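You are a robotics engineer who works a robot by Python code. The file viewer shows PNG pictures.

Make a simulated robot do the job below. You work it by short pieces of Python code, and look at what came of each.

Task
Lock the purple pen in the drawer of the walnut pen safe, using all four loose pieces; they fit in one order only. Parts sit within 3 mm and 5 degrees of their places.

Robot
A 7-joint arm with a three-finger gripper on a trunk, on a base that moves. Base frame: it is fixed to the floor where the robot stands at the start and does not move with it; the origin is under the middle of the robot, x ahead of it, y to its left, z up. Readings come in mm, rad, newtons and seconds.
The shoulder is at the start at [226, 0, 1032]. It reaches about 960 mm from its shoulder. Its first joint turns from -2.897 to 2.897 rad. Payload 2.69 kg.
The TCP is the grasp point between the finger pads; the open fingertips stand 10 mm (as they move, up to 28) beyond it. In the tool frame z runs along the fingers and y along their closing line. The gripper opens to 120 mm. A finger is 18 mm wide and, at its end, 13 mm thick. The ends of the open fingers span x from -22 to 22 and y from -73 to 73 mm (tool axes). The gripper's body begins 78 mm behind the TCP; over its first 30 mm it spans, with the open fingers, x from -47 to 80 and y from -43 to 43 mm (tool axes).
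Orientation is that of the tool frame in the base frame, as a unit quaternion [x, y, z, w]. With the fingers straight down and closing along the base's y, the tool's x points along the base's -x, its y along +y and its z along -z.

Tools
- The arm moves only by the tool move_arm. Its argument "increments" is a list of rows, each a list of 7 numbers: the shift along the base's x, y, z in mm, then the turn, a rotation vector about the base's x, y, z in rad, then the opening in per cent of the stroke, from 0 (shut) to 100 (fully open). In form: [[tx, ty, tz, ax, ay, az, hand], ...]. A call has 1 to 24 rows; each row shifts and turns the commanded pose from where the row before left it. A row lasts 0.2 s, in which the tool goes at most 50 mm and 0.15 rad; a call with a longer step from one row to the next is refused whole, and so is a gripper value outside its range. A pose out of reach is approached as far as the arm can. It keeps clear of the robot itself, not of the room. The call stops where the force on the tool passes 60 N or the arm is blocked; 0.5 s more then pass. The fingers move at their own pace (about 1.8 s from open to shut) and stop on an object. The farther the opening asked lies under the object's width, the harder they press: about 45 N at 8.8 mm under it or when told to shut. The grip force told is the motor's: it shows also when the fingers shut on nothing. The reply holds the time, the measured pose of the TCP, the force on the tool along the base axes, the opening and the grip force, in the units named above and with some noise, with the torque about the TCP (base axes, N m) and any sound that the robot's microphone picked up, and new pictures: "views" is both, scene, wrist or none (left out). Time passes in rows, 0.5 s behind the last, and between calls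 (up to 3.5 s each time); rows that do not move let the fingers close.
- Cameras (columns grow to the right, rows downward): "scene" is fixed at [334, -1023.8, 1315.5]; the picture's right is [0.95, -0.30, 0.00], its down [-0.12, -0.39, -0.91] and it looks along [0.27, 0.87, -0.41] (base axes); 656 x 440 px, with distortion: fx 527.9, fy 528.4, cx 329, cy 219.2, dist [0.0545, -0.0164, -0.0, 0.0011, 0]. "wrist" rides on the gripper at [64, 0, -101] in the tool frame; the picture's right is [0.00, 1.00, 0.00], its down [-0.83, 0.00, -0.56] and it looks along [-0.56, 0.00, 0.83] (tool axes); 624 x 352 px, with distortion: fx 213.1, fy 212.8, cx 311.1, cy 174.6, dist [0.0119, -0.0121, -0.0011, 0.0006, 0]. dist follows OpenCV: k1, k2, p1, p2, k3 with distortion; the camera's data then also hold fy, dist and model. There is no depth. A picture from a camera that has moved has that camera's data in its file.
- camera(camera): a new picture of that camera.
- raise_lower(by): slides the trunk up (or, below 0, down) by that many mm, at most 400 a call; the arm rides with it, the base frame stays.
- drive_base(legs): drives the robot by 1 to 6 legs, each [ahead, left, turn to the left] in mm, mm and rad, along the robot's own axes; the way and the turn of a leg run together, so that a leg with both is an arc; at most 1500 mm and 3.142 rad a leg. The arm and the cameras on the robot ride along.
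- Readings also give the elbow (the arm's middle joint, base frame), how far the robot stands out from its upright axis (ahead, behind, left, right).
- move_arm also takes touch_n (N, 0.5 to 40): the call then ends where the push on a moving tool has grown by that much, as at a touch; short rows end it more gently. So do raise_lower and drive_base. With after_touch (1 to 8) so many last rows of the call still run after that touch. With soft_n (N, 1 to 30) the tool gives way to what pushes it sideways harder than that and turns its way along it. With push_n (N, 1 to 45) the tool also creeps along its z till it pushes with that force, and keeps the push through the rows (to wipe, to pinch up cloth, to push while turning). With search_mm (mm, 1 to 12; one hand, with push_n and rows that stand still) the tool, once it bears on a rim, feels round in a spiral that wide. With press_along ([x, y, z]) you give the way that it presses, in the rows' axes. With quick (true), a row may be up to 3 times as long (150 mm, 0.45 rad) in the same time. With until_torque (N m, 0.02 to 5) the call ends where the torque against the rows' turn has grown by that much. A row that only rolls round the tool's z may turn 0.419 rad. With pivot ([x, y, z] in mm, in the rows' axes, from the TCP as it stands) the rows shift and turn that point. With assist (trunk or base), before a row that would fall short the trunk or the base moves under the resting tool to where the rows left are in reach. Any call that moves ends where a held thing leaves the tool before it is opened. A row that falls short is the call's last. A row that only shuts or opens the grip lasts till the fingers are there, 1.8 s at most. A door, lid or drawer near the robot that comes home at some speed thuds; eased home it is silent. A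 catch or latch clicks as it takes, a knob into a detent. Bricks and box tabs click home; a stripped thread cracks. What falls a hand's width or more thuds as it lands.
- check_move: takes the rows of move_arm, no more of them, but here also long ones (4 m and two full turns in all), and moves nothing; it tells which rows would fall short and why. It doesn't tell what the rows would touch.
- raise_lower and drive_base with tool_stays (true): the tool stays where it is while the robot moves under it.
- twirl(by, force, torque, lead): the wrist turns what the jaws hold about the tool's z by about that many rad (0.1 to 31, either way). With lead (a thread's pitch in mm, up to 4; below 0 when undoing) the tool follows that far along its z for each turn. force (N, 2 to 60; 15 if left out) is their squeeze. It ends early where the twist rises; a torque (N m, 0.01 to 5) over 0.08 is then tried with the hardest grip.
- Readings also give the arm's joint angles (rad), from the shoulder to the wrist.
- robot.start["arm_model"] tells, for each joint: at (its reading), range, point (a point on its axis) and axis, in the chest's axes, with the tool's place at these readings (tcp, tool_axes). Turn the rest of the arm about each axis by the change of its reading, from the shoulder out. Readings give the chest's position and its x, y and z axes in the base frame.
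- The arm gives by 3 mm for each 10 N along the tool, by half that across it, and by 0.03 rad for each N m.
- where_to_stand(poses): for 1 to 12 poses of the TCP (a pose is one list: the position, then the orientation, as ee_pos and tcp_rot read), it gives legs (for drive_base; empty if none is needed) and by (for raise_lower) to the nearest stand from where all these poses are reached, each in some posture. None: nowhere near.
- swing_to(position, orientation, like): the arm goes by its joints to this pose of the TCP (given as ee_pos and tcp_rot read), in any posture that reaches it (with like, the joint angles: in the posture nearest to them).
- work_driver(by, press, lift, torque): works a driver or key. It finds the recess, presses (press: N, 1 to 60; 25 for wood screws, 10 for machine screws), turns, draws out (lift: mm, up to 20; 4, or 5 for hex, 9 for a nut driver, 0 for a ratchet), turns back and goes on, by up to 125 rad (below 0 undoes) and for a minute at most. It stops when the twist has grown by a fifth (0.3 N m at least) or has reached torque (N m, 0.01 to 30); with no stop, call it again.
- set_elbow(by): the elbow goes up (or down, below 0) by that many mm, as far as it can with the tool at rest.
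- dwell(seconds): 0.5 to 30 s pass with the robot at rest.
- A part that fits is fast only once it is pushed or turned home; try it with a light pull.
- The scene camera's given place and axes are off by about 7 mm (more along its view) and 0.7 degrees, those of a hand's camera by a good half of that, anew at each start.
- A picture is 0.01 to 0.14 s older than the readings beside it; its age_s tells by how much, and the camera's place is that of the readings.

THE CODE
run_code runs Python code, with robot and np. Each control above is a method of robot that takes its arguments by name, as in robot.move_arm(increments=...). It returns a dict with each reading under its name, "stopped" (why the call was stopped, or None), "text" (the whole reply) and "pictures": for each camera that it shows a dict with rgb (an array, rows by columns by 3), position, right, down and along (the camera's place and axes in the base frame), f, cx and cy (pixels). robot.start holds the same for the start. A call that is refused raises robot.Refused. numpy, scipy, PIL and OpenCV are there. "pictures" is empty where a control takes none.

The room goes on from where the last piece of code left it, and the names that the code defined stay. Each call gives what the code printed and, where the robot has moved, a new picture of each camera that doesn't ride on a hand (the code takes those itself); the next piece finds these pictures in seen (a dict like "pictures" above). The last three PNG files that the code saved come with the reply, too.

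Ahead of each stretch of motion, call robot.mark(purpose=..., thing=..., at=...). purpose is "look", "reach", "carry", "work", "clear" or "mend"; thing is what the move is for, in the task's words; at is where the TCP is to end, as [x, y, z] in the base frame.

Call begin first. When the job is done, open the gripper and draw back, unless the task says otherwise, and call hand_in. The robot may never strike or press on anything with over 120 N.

Request:
begin()

```text
The code runs in /workdir/runs/start0.
clock: 0.0
ee_pos: [629.6, 147.1, 1093.9]
tcp_rot: [0.0, 1.0, 0.001, 0.001]
ft_force: [-0.4, 0.2, -0.5]
moment: [-0.03, 0.0, 0.01]
width: 119.8
finger_force: 0.1
joint angles: [-1.267, 1.892, 1.044, 1.721, -2.009, -2.011, -0.641]
elbow: [352.9, 309.0, 1164.4]
trunk travel left (down, up): [-609.0, 4.0]
robot x, y, heading: [0.8, 2.7, 0.001]
stands out: [682.0, 306.0, 381.0, 306.0]
chest position: [126.2, 0.0, 1033.6]
chest axes: [[1.0, 0.0, 0.0], [0.0, 1.0, 0.0], [0.0, 0.0, 1.0]]
at 0 s; pictures: scene
```

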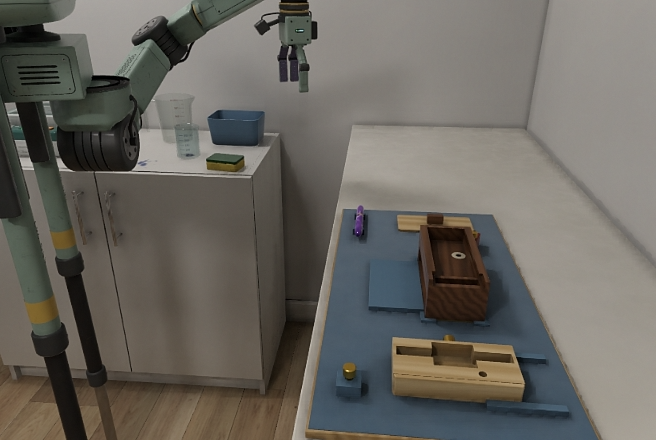

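```python
from PIL import Image
import cv2, json
print({k:v for k,v in robot.start.items() if k not in('pictures',)})
s=robot.camera(camera='scene'); w=robot.camera(camera='wrist')
print(s['text']); 
S=s['pictures']['scene']; W=w['pictures']['wrist']
print({k:v for k,v in S.items() if k!='rgb'});print({k:v for k,v in W.items() if k!='rgb'})
def crop(p,box,sc,name):
    im=Image.fromarray(p['rgb'] if isinstance(p,dict) else p).crop(box); im=im.resize((int(im.width*sc),int(im.height*sc)),Image.LANCZOS); im.save(name)
crop(S,(330,190,530,340),6,'a.png'); crop(S,(310,310,590,440),5,'b.png'); crop(W,(0,0,624,352),2,'c.png')
```

```text
{'stopped': None, 'text': 'clock: 0.0\nee_pos: [629.6, 147.1, 1093.9]\ntcp_rot: [0.0, 1.0, 0.001, 0.001]\nft_force: [-0.4, 0.2, -0.5]\nmoment: [-0.03, 0.0, 0.01]\nwidth: 119.8\nfinger_force: 0.1\njoint angles: [-1.267, 1.892, 1.044, 1.721, -2.009, -2.011, -0.641]\nelbow: [352.9, 309.0, 1164.4]\ntrunk travel left (down, up): [-609.0, 4.0]\nrobot x, y, heading: [0.8, 2.7, 0.001]\nstands out: [682.0, 306.0, 381.0, 306.0]\nchest position: [126.2, 0.0, 1033.6]\nchest axes: [[1.0, 0.0, 0.0], [0.0, 1.0, 0.0], [0.0, 0.0, 1.0]]', 'clock': 0.0, 'ee_pos': [629.6, 147.1, 1093.9], 'tcp_rot': [0.0, 1.0, 0.001, 0.001], 'ft_force': [-0.4, 0.2, -0.5], 'moment': [-0.03, 0.0, 0.01], 'width': 119.8, 'finger_force': 0.1, 'joint angles': [-1.267, 1.892, 1.044, 1.721, -2.009, -2.011, -0.641], 'elbow': [352.9, 309.0, 1164.4], 'trunk travel left (down, up)': [-609.0, 4.0], 'robot x, y, heading': [0.8, 2.7, 0.001], 'stands out': [682.0, 306.0, 381.0, 306.0], 'chest position': [126.2, 0.0, 1033.6], 'chest axes': [[1.0, 0.0, 0.0], [0.0, 1.0, 0.0], [0.0, 0.0, 1.0]], 'arm_model': {'at': [-1.26676, 1.89211, 1.04318, 1.7202, -2.00835, -2.0101, -0.64001], 'range': [[-2.86234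, 2.86234], [-1.15192, 2.16421], [-2.56563, 2.56563], [0.03491, 2.56563], [-2.86234, 2.86234], [-2.00713, 2.00713], [-3.00197, 3.00197]], 'point': [[100.0, 0.0, 100.0], [100.0, 0.0, 0.0], [130.7, 97.8, 34.1], [229.7, 311.4, 130.6], [327.3, 278.6, 193.1], [504.9, 146.3, 297.2], [505.0, 146.3, 227.2]], 'axis': [[0.0, 0.0, -1.0], [0.9541, -0.2993, 0.0], [0.284, 0.9053, 0.3159], [0.5621, 0.1097, -0.8198], [0.7259, -0.5405, 0.4254], [-0.5972, -0.8021, 0.0], [0.0001, -0.0001, -1.0]], 'slides': [False, False, False, False, False, False, False], 'tcp': [505.0, 146.3, 61.8], 'tool_axes': [[-1.0, 0.0, -0.0001], [0.0, 1.0, -0.0001], [0.0001, -0.0001, -1.0]]}}
taken
{'position': array([  334. , -1023.8,  1315.5]), 'right': array([ 0.9539, -0.3001,  0.    ]), 'down': array([-0.1236, -0.393 , -0.9112]), 'along': array([ 0.2734,  0.8692, -0.412 ]), 'f': 527.9, 'cx': 329.0, 'cy': 219.2, 'fy': 528.4, 'dist': array([ 0.0545, -0.0164, -0.    ,  0.0011,  0.    ]), 'model': 'radial', 'age_s': 0.042}
{'position': array([ 567.2,  145.3, 1196. ]), 'right': array([-0.0057,  1.    , -0.0013]), 'down': array([0.831 , 0.0054, 0.5561]), 'along': array([ 0.5561,  0.0021, -0.8311]), 'f': 213.1, 'cx': 311.1, 'cy': 174.6, 'fy': 212.8, 'dist': array([ 0.0119, -0.0121, -0.0011,  0.0006,  0.    ]), 'model': 'radial', 'age_s': 0.033}
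at 0 s; pictures: a.png, b.png, c.png
```

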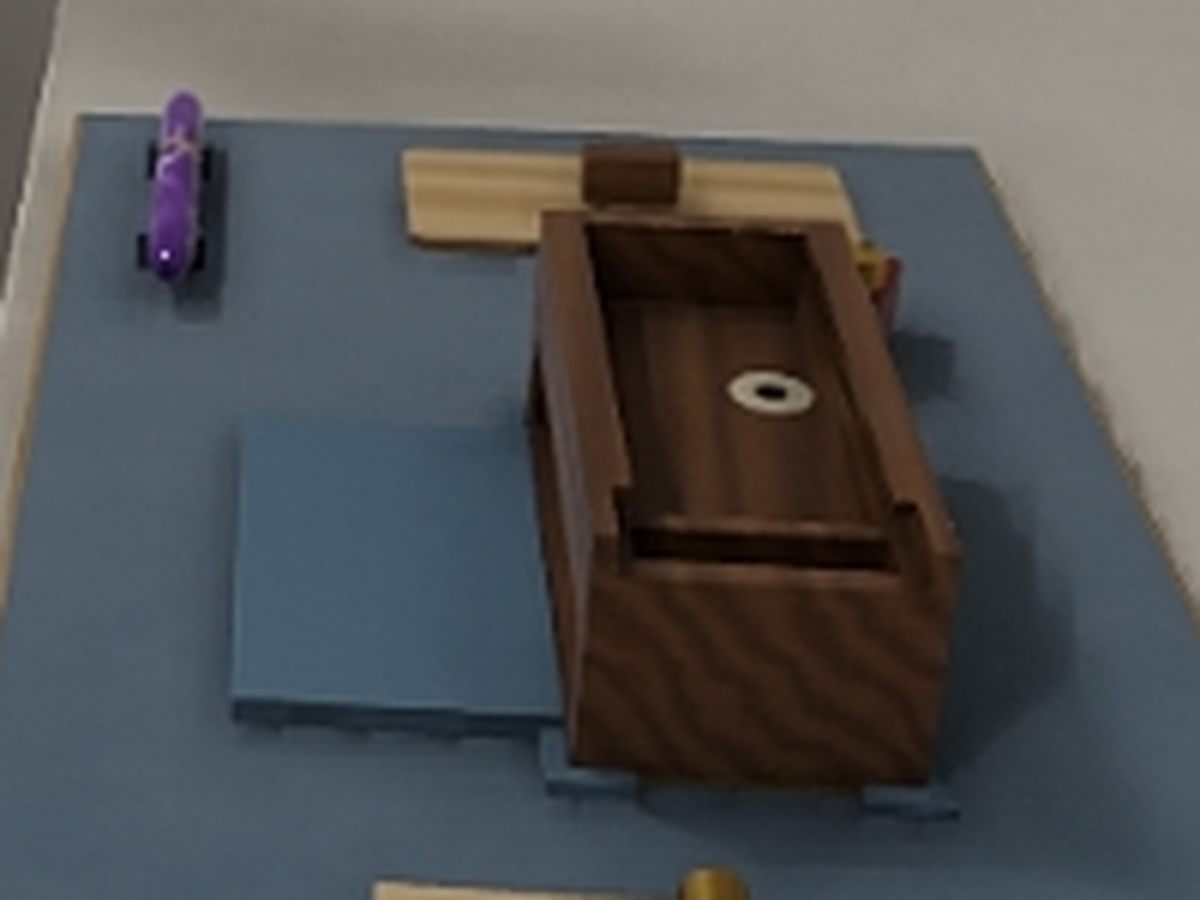

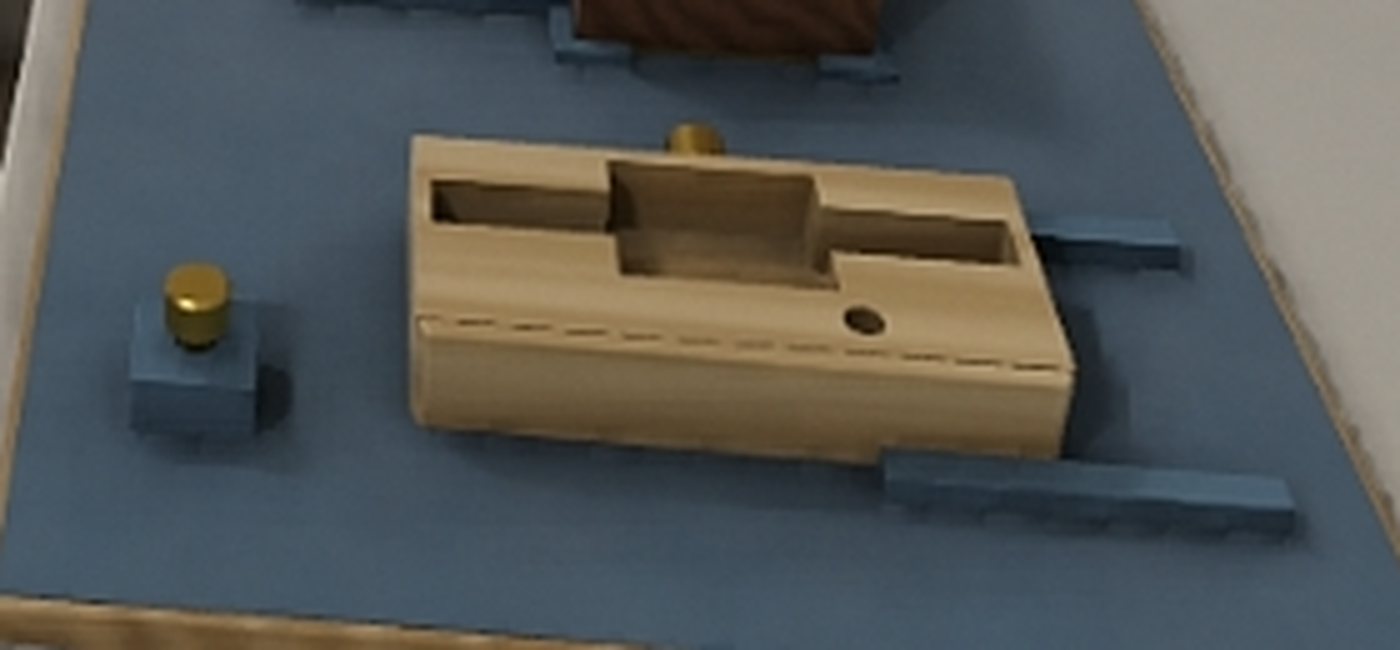

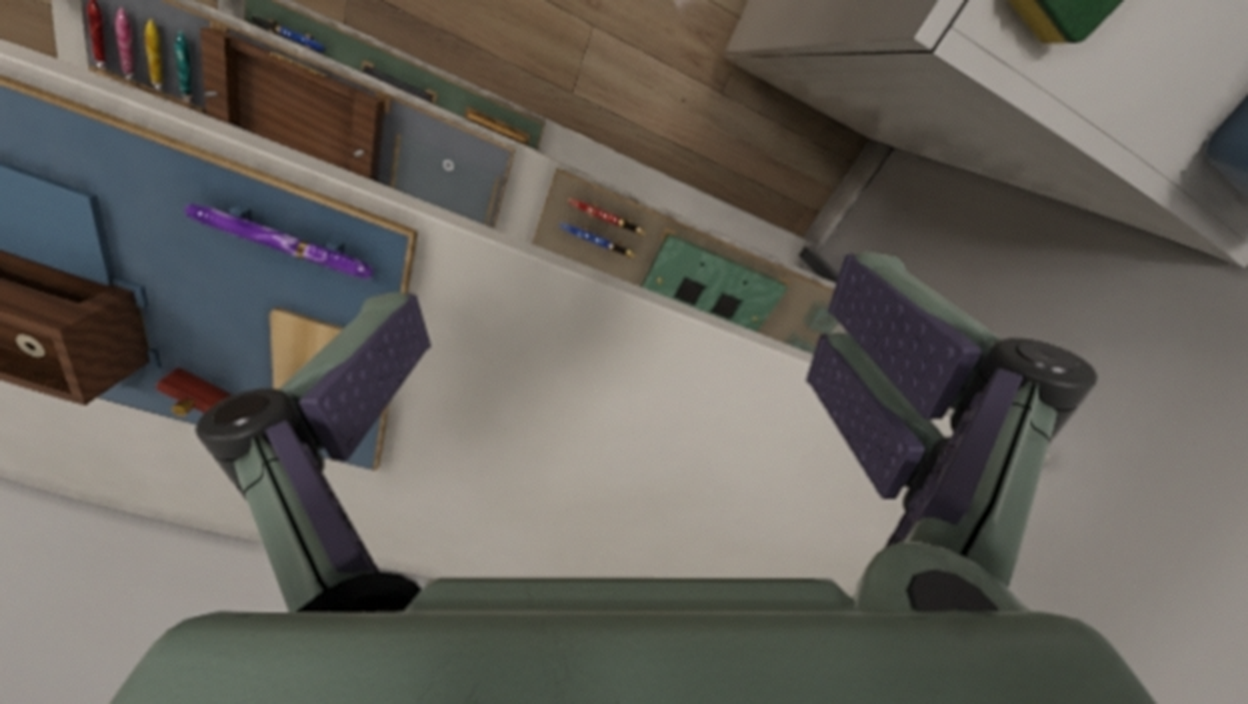

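```python
from scipy.spatial.transform import Rotation as Rot
def Kd(p): return np.array([[p['f'],0,p['cx']],[0,p.get('fy',p['f']),p['cy']],[0,0,1.]]), np.array(p['dist'],float)
def Rc(p): return np.array([p['right'],p['down'],p['along']],float)
def ray(p,uv):
    K,d=Kd(p); n=cv2.undistortPoints(np.array([[uv]],float),K,d)[0,0]
    v=Rc(p).T@np.array([n[0],n[1],1]); return np.array(p['position'],float),v/np.linalg.norm(v)
def onz(p,uv,z):
    o,v=ray(p,uv); return o+v*(z-o[2])/v[2]
def proj(p,X):
    K,d=Kd(p); X=np.atleast_2d(np.array(X,float)); c=(X-p['position'])@Rc(p).T
    return cv2.projectPoints(c,np.zeros(3),np.zeros(3),K,d)[0][:,0]
def tri(*obs):
    A=np.zeros((3,3));b=np.zeros(3);rs=[ray(p,uv) for p,uv in obs]
    for o,v in rs:
        M=np.eye(3)-np.outer(v,v);A+=M;b+=M@o
    X=np.linalg.solve(A,b)
    return X,[round(float(np.linalg.norm(np.cross(X-o,v))),1) for o,v in rs]
np.set_printoptions(precision=2,suppress=True)
a=lambda x,y:(330+(x+.5)/6-.5,190+(y+.5)/6-.5); b=lambda x,y:(310+(x+.5)/5-.5,310+(y+.5)/5-.5); c=lambda x,y:((x+.5)/2-.5,(y+.5)/2-.5)
for n,p,q in [('penfar',a(184,95),c(372,272)),('pennear',a(168,270),c(187,210)),('matcorner',a(79,114),c(416,232)),('matcorner2',a(978,148),c(379,468)),('washer',a(770,392),c(30,346)),('plat',a(243,418),c(91,196)),('lid',a(403,151),c(271,310)),('safeTL',a(541,212),c(57,326)),('safeTR',a(843,222),c(84,404))]:
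    print(n,*tri((S,p),(W,q)))
def avg(cam,n=8):
    ps=[robot.camera(camera=cam)['pictures'][cam] for i in range(n)]
    p=dict(ps[-1]); p['rgb']=np.mean([q['rgb'].astype(float) for q in ps],0).round().astype(np.uint8)
    for k in('position','right','down','along'): p[k]=np.mean([q[k] for q in ps],0)
    return p
S0=avg('scene'); W0=avg('wrist')
crop(S0,(385,200,505,330),8,'a.png'); crop(W0,(0,70,220,245),6,'c.png')
print(robot.dwell(seconds=0.5)['text'])
```

```text
penfar [707.56 -54.85 878.51] [1.0, 1.0]
pennear [ 657.75 -178.87  875.55] [1.1, 1.1]
matcorner [680.55 -19.79 860.54] [0.8, 0.8]
matcorner2 [ 971.9  -143.34  856.53] [5.0, 5.0]
washer [ 764.01 -356.51  904.52] [1.1, 1.1]
plat [ 650.23 -260.77  865.78] [0.0, 0.0]
lid [ 744.7  -147.45  887.14] [7.0, 7.0]
safeTL [ 731.13 -279.05  928.1 ] [2.1, 2.1]
safeTR [ 808.97 -312.25  928.18] [2.7, 2.7]
clock: 0.5
ee_pos: [629.5, 147.1, 1093.9]
tcp_rot: [0.0, 1.0, 0.001, 0.001]
ft_force: [-0.3, 0.6, -0.7]
mean force: [-0.08, -0.22, -0.11]
moment: [0.02, 0.01, 0.04]
width: 119.8
finger_force: 0.0
joint angles: [-1.267, 1.892, 1.044, 1.721, -2.009, -2.011, -0.641]
elbow: [352.9, 309.0, 1164.4]
trunk travel left (down, up): [-609.0, 4.0]
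robot x, y, heading: [0.8, 2.7, 0.001]
stands out: [682.0, 306.0, 381.0, 306.0]
chest position: [126.2, 0.0, 1033.6]
chest axes: [[1.0, 0.0, 0.0], [0.0, 1.0, 0.0], [0.0, 0.0, 1.0]]
at 1 s; pictures: scene, a.png, c.png
```

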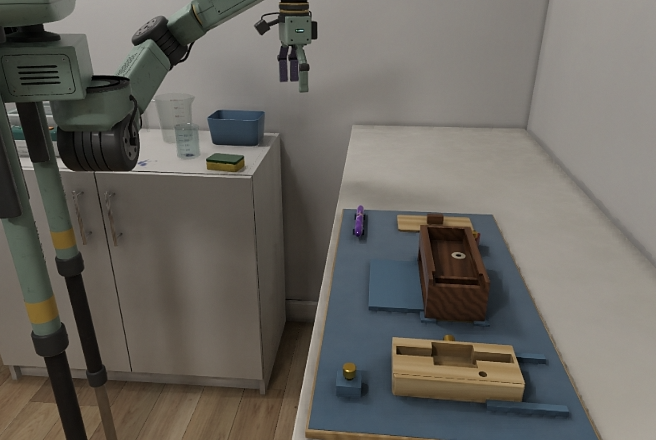

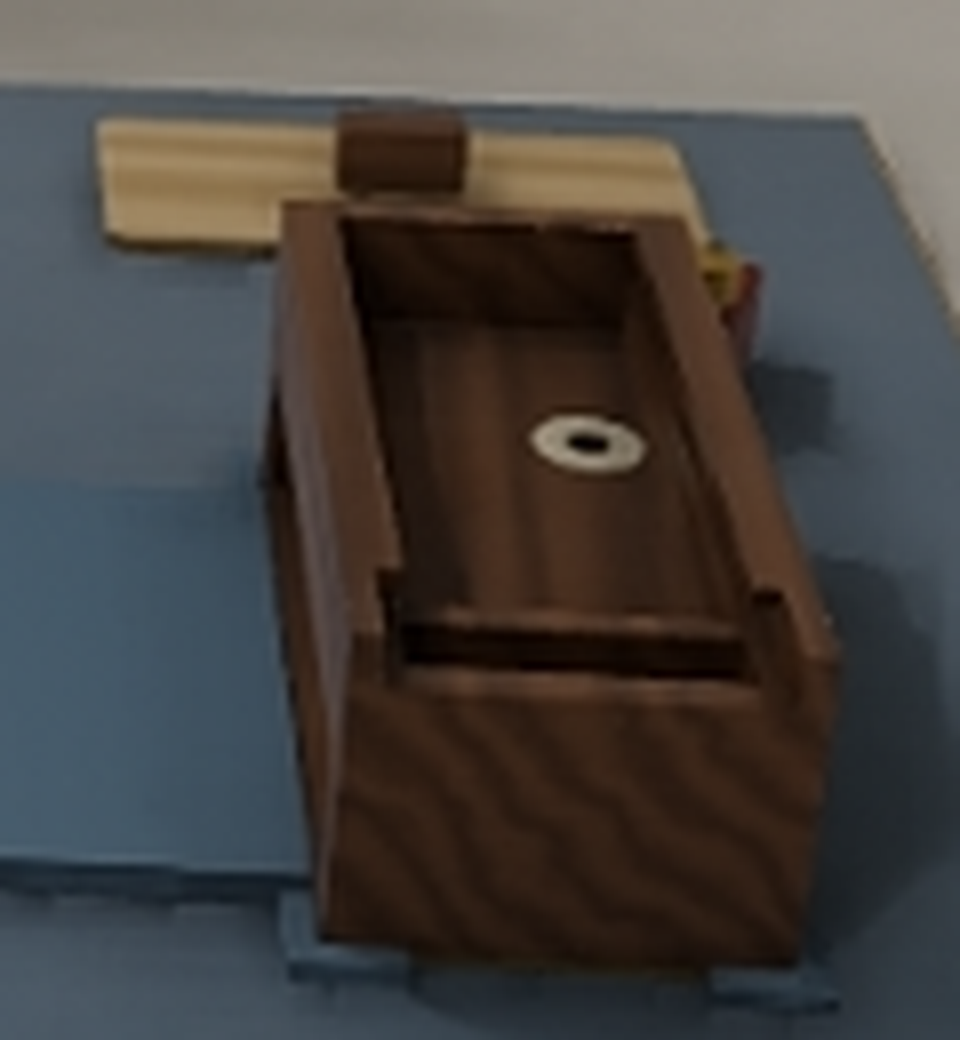

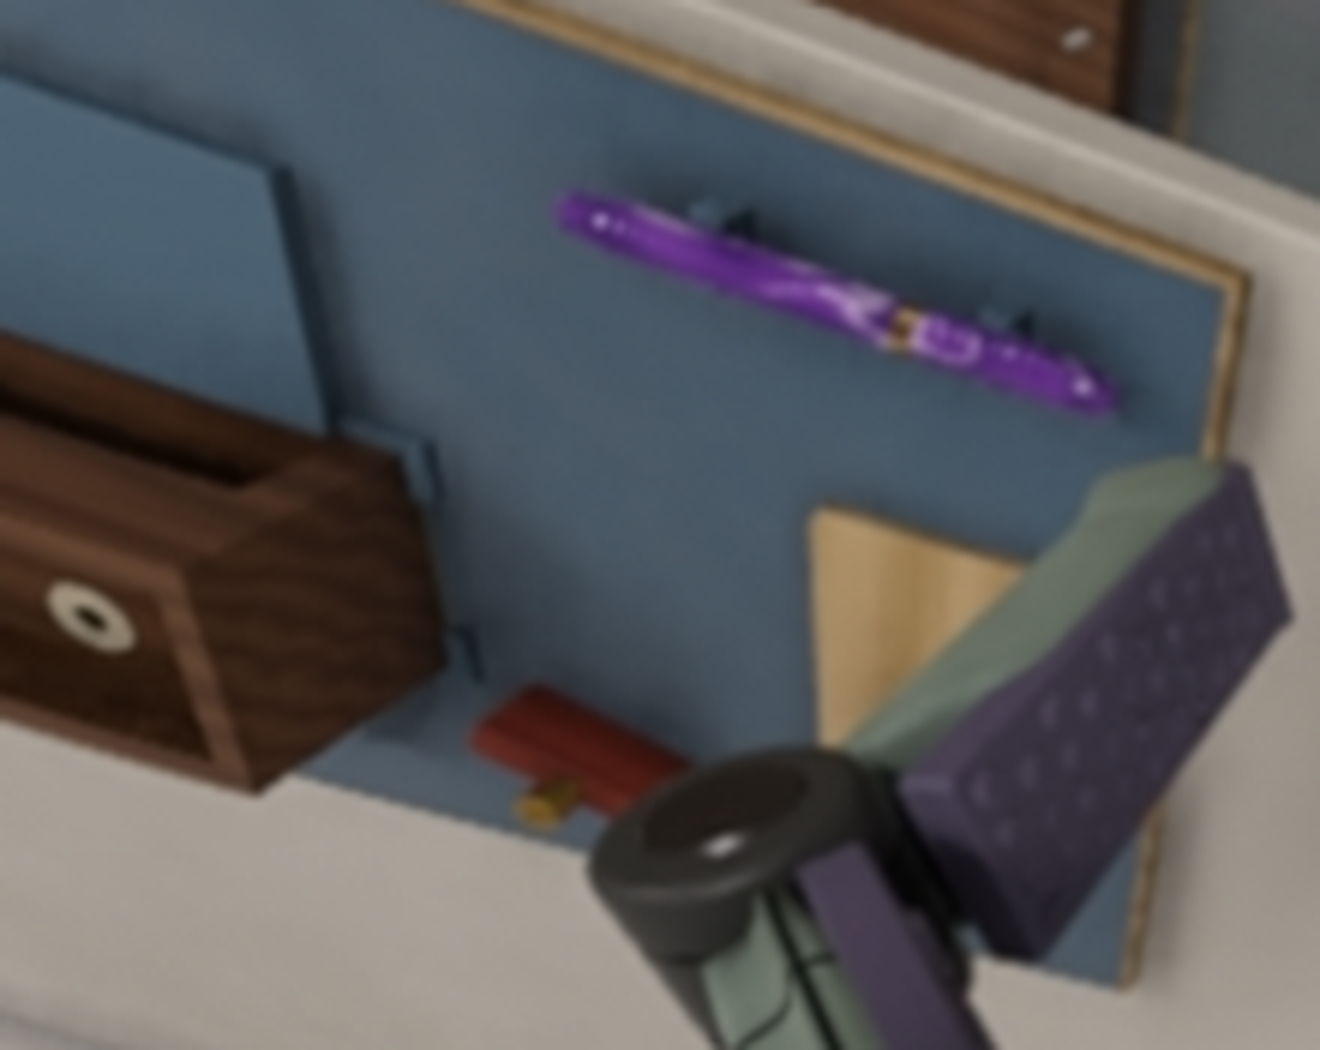

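```python
p1=onz(S,a(79,114),860);p2=onz(S,(307,429),860);p3=onz(S,a(978,148),860)
print(p1,p2,p3,np.degrees(np.arctan2(*(p1-p2)[[0,1]])),np.degrees(np.arctan2(*(p3-p1)[[1,0]])))
TH=np.radians(-22.0)
RT=Rot.from_rotvec([0,0,TH]).as_matrix()
T=lambda X:(np.array(X,float)@RT)   # base->table axes
B=lambda X:(np.array(X,float)@RT.T)
for n,uv,z in [('mat1',a(79,114),860),('mat2',(307,429),860),('mat3',a(978,148),860),
 ('safeTL',a(541,212),928),('safeTR',a(843,222),928),('safeNL',a(596,535),928),('safeNR',a(958,553),928),('safeNLb',a(572,762),860),('safeNRb',a(930,785),860),('washer',a(770,392),904.5),
 ('plat1',a(243,418),866),('plat2',a(233,698),866),('plat3',a(560,715),866),
 ('dr1',b(413,135),890),('dr2',b(1015,175),890),('dr3',b(1076,370),890),('dr4',b(412,315),890),('dr4b',b(420,428),860),('dr3b',b(1060,470),860),('drhole',b(865,321),890),('drknob',b(695,135),880),
 ('slot1',b(431,178),890),('slot2',b(1008,222),890),('slot3',b(1018,265),890),('slot4',b(431,221),890),
 ('w1',b(610,160),890),('w2',b(815,176),890),('w3',b(838,289),890),('w4',b(618,273),890),
 ('pin',b(198,283),895),('pinblk',b(133,432),860),('pinblk',b(255,437),860),
 ('lid1',a(403,151),867),('lid2',a(836,168),867),('lid3',a(408,238),867),('lidh1',a(583,143),885),('lidh2',a(680,147),885),('lidh3',a(583,203),867),('lidh4',a(680,206),867),('key',a(866,255),895)]:
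    print(n,T(onz(S,uv,z)))
print(T([707.56,-54.85,878.51]),T([657.75,-178.87,875.55]))
X,e=tri((S,a(866,255)),(W,(543/6,70+805/6)));print(T(X),e)
X,e=tri((S,a(408,238)),(W,c(271,310)));print(T(X),e)
print(T([629.6,147.1,1093.9]),T([226,0,1032]))
```

```text
[681.94 -18.05 860.  ] [ 443.38 -594.32  860.  ] [ 975.59 -142.83  860.  ] 22.487941656425907 -23.020427877488007
mat1 [639.04 238.72 860.  ]
mat2 [ 633.73 -384.95  860.  ]
mat3 [958.06 233.04 860.  ]
safeTL [784.36  18.64 928.  ]
safeTR [869.78  18.66 928.  ]
safeNL [ 783.31 -163.39  928.  ]
safeNR [ 866.62 -164.47  928.  ]
safeNLb [ 783.01 -157.92  860.  ]
safeNRb [ 868.84 -160.06  860.  ]
washer [842.98 -42.76 904.5 ]
plat1 [700.55   1.37 866.  ]
plat2 [ 699.19 -145.82  866.  ]
plat3 [ 780.61 -146.56  866.  ]
dr1 [ 730.6  -250.87  890.  ]
dr2 [ 882.6  -253.98  890.  ]
dr3 [ 879.43 -325.44  890.  ]
dr4 [ 728.2  -320.47  890.  ]
dr4b [ 731.32 -324.84  860.  ]
dr3b [ 880.07 -325.    860.  ]
drhole [ 834.51 -313.1   890.  ]
drknob [ 806.49 -230.91  880.  ]
slot1 [ 734.62 -268.37  890.  ]
slot2 [ 876.46 -273.09  890.  ]
slot3 [ 875.03 -289.37  890.  ]
slot4 [ 733.99 -285.43  890.  ]
w1 [ 780.8  -257.03  890.  ]
w2 [ 832.07 -259.01  890.  ]
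w3 [ 830.21 -302.22  890.  ]
w4 [ 778.36 -301.11  890.  ]
pin [ 677.26 -319.37  895.  ]
pinblk [ 662.71 -331.9   860.  ]
pinblk [ 691.91 -331.16  860.  ]
lid1 [754.63 198.48 867.  ]
lid2 [902.3  195.61 867.  ]
lid3 [753.62 127.37 867.  ]
lidh1 [812.76 168.92 885.  ]
lidh2 [844.81 168.09 885.  ]
lidh3 [813.31 159.68 867.  ]
lidh4 [845.44 159.84 867.  ]
key [887.89  66.98 895.  ]
[676.59 214.2  878.51] [676.86  80.55 875.55]
[884.86  62.32 894.58] [3.2, 3.2]
[754.13 129.71 866.19] [0.5, 0.5]
[ 528.65  372.24 1093.9 ] [ 209.54   84.66 1032.  ]
at 1 s; pictures: none, as the robot has not moved
```

```python
R0=Rot.from_quat([0,1,0,0])
def ori(yaw):  # yaw in deg relative to table axes (0: tool x=-u, closing along v)
    return Rot.from_rotvec([0,0,TH+np.radians(yaw)])*R0
poses=[list(B(p))+list(ori(y).as_quat()) for p,y in [((677,147,880),-90),((805,-280,885),0),((805,-240,880),-90),((740,-72,885),90),((690,-72,885),0),((677,-319,895),0),((843,-43,915),0),((828,162,885),0),((826,-240,935),-90),((826,-240,935),90),((885,62,895),-90),((826,-150,935),0)]]
print(robot.where_to_stand(poses=[[float(x) for x in p] for p in poses])['text'])
for n,uv,z in [('r1',b(1175,222),866),('r1',b(1180,245),866),('r2',b(885,452),866),('r2',b(1285,480),866),('r2',b(1295,507),866)]: print(n,T(onz(S,uv,z)))
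crop(S0,(250,0,340,100),9,'a.png'); crop(S0,(385,325,535,410),9,'b.png')
```

```text
legs: [[75.0, -150.0, 0.0]]
by: 0.0
r1 [ 930.01 -237.95  866.  ]
r1 [ 928.57 -247.29  866.  ]
r2 [ 838.63 -329.54  866.  ]
r2 [ 927.9  -329.82  866.  ]
r2 [ 927.37 -338.17  866.  ]
at 1 s; pictures: scene, a.png, b.png
```

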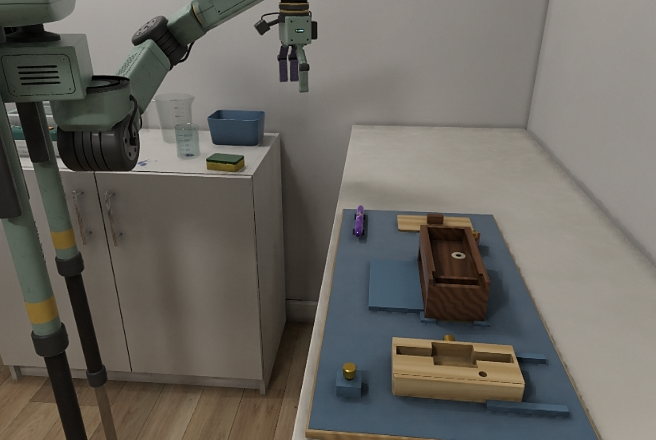

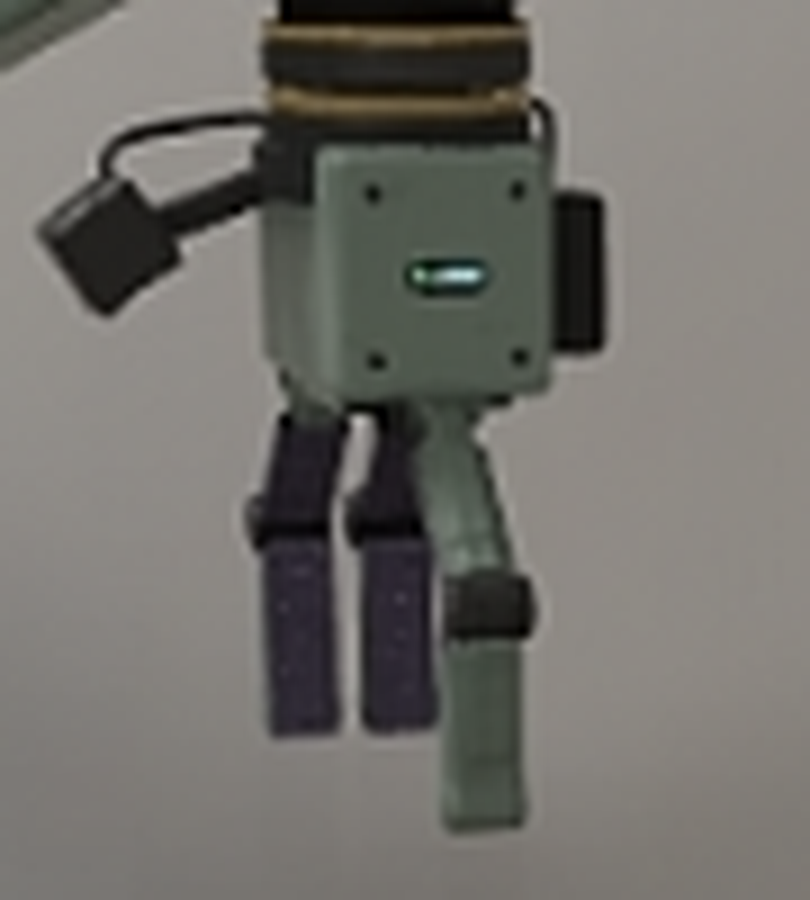

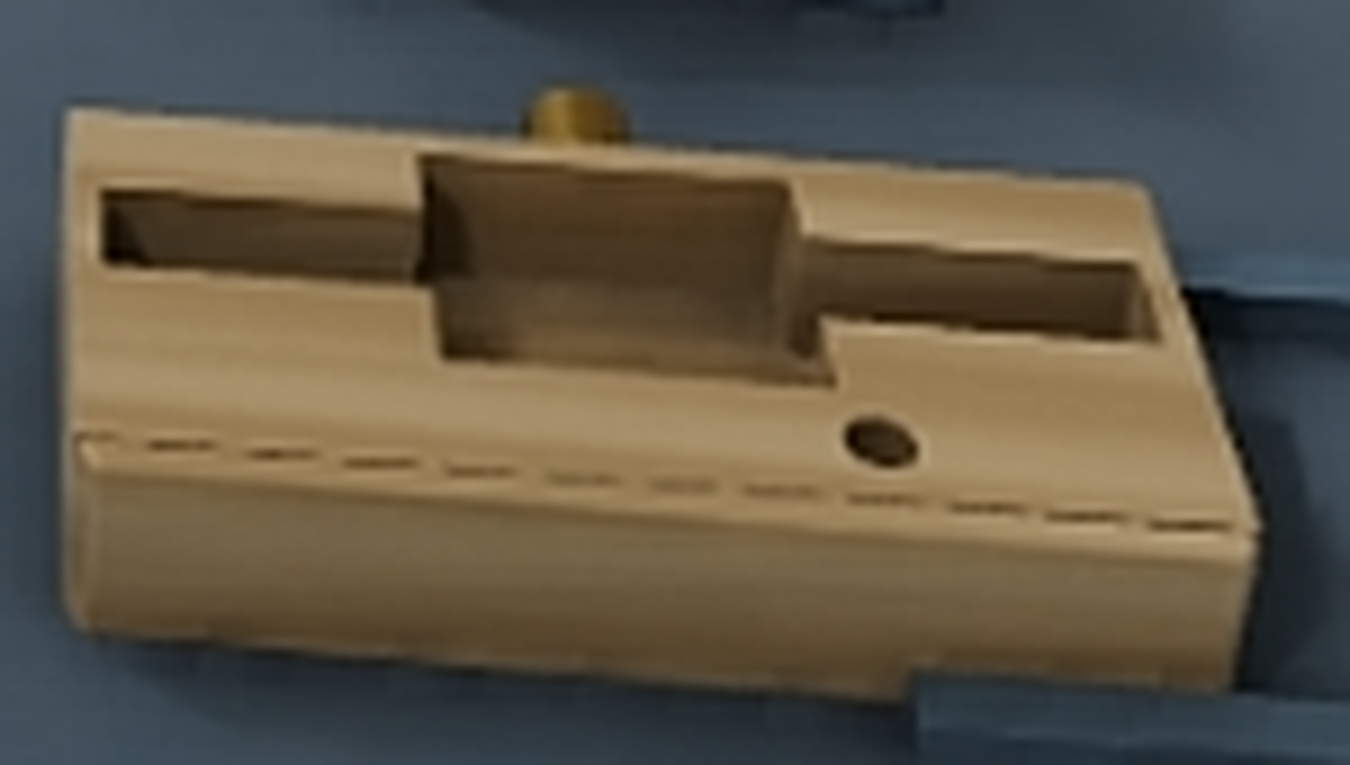

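```python
L=lambda x:[float(v) for v in x]
robot.mark(purpose='reach',thing='purple pen',at=L(B([677,147,885])))
r=robot.drive_base(legs=[[67,-74,float(TH)]])
print(r['text']); print(T(r['ee_pos']))
W1=avg('wrist'); S1=avg('scene'); r1=r
print(T(W1['position']))
crop(W1,(0,0,624,352),2.4,'c.png')
```

```text
clock: 2.4
ee_pos: [691.0, -188.0, 1095.1]
tcp_rot: [0.192, 0.981, 0.0, 0.0]
ft_force: [-0.7, 0.6, 0.7]
moment: [0.03, -0.02, -0.01]
width: 119.8
finger_force: 0.1
joint angles: [-1.267, 1.892, 1.044, 1.721, -2.009, -2.011, -0.641]
elbow: [500.2, 68.1, 1161.9]
trunk travel left (down, up): [-609.0, 4.0]
robot x, y, heading: [50.6, -86.6, -0.389]
stands out: [682.0, 306.0, 381.0, 306.0]
chest position: [166.9, -132.9, 1032.9]
chest axes: [[0.9259, -0.3777, 0.0], [0.3777, 0.9259, 0.0002], [-0.0001, -0.0002, 1.0]]
[ 711.11   84.54 1095.1 ]
[ 646.44   83.11 1196.5 ]
at 2 s; pictures: scene, c.png
```

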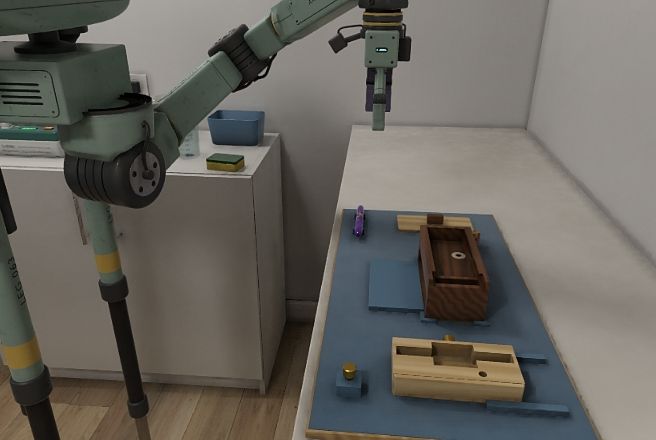

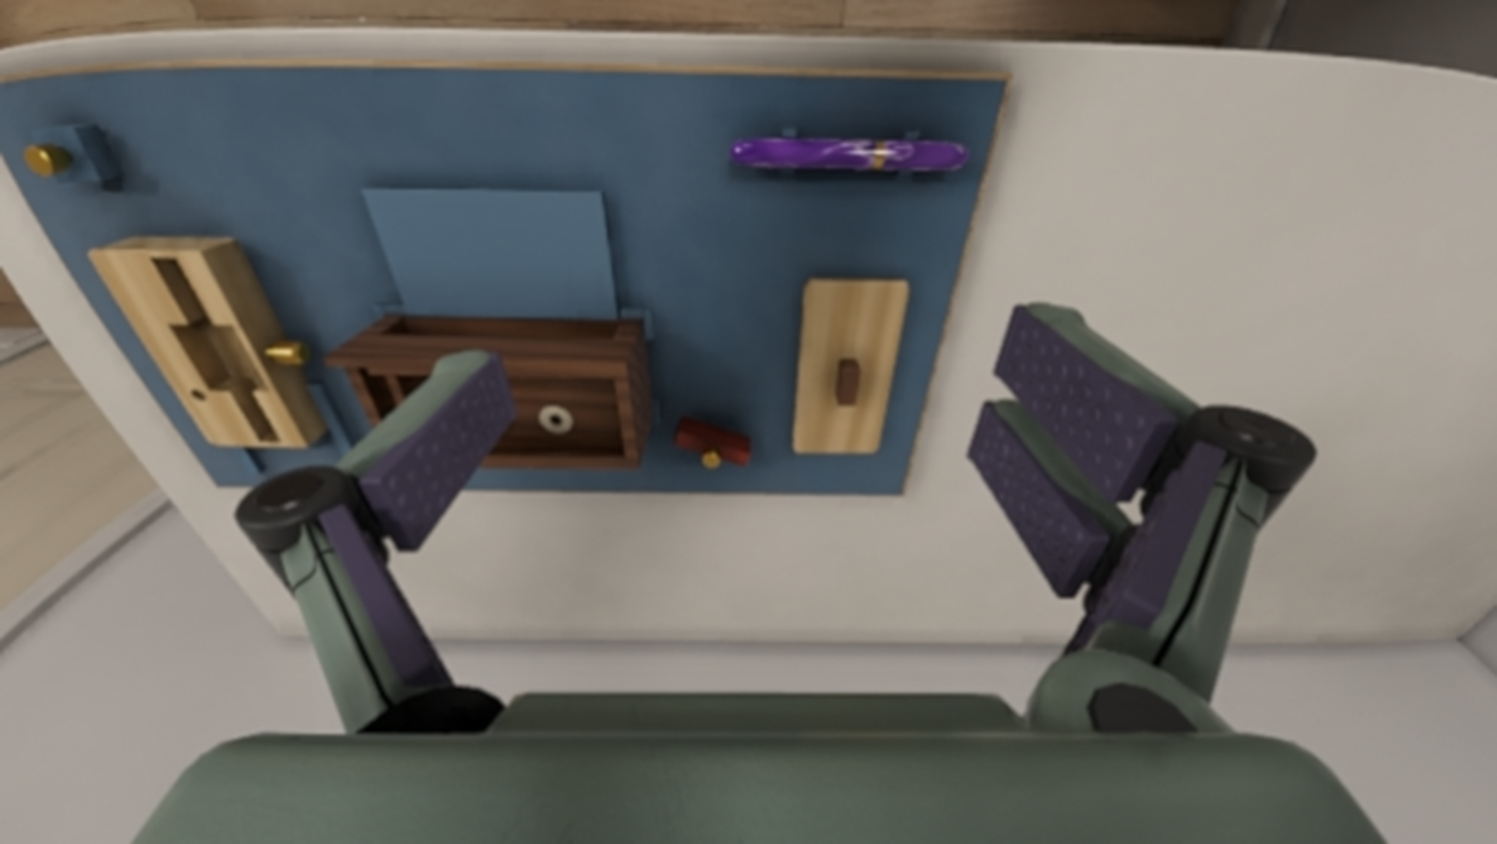

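```python
from PIL import ImageDraw
def gcrop(p,box,sc,name,pts=None,lines=None,gamma=1.0,step=10):
    arr=p['rgb']
    if gamma!=1: arr=(255*(arr/255.)**gamma).astype(np.uint8)
    im=Image.fromarray(arr).crop(box); im=im.resize((int(im.width*sc),int(im.height*sc)),Image.BICUBIC)
    d=ImageDraw.Draw(im); f=lambda u,v:((u+.5-box[0])*sc,(v+.5-box[1])*sc)
    for u in range((box[0]//step+1)*step,box[2],step):
        x,_=f(u,0); d.line([(x,0),(x,8)],fill='yellow'); d.text((x+2,8),str(u),fill='yellow')
    for v in range((box[1]//step+1)*step,box[3],step):
        _,y=f(0,v); d.line([(0,y),(8,y)],fill='yellow'); d.text((10,y-5),str(v),fill='yellow')
    if pts is not None:
        for q in proj(p,B(pts)):
            x,y=f(*q); d.ellipse([x-2,y-2,x+2,y+2],outline='lime')
    if lines is not None:
        for ln in lines:
            ln=np.array(ln,float); P=np.concatenate([np.linspace(ln[i],ln[i+1],12) for i in range(len(ln)-1)])
            d.line([f(*q) for q in proj(p,B(P))],fill='lime',width=1)
    im.save(name)
    return lambda x,y:(box[0]+x/sc-.5,box[1]+y/sc-.5)
fa=gcrop(W1,(0,40,160,205),7,'a.png'); fb=gcrop(W1,(270,20,430,210),6,'b.png'); fc=gcrop(W1,(125,70,285,205),8,'c.png',gamma=.7)
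```

```text
at 2 s; pictures: a.png, b.png, c.png
```

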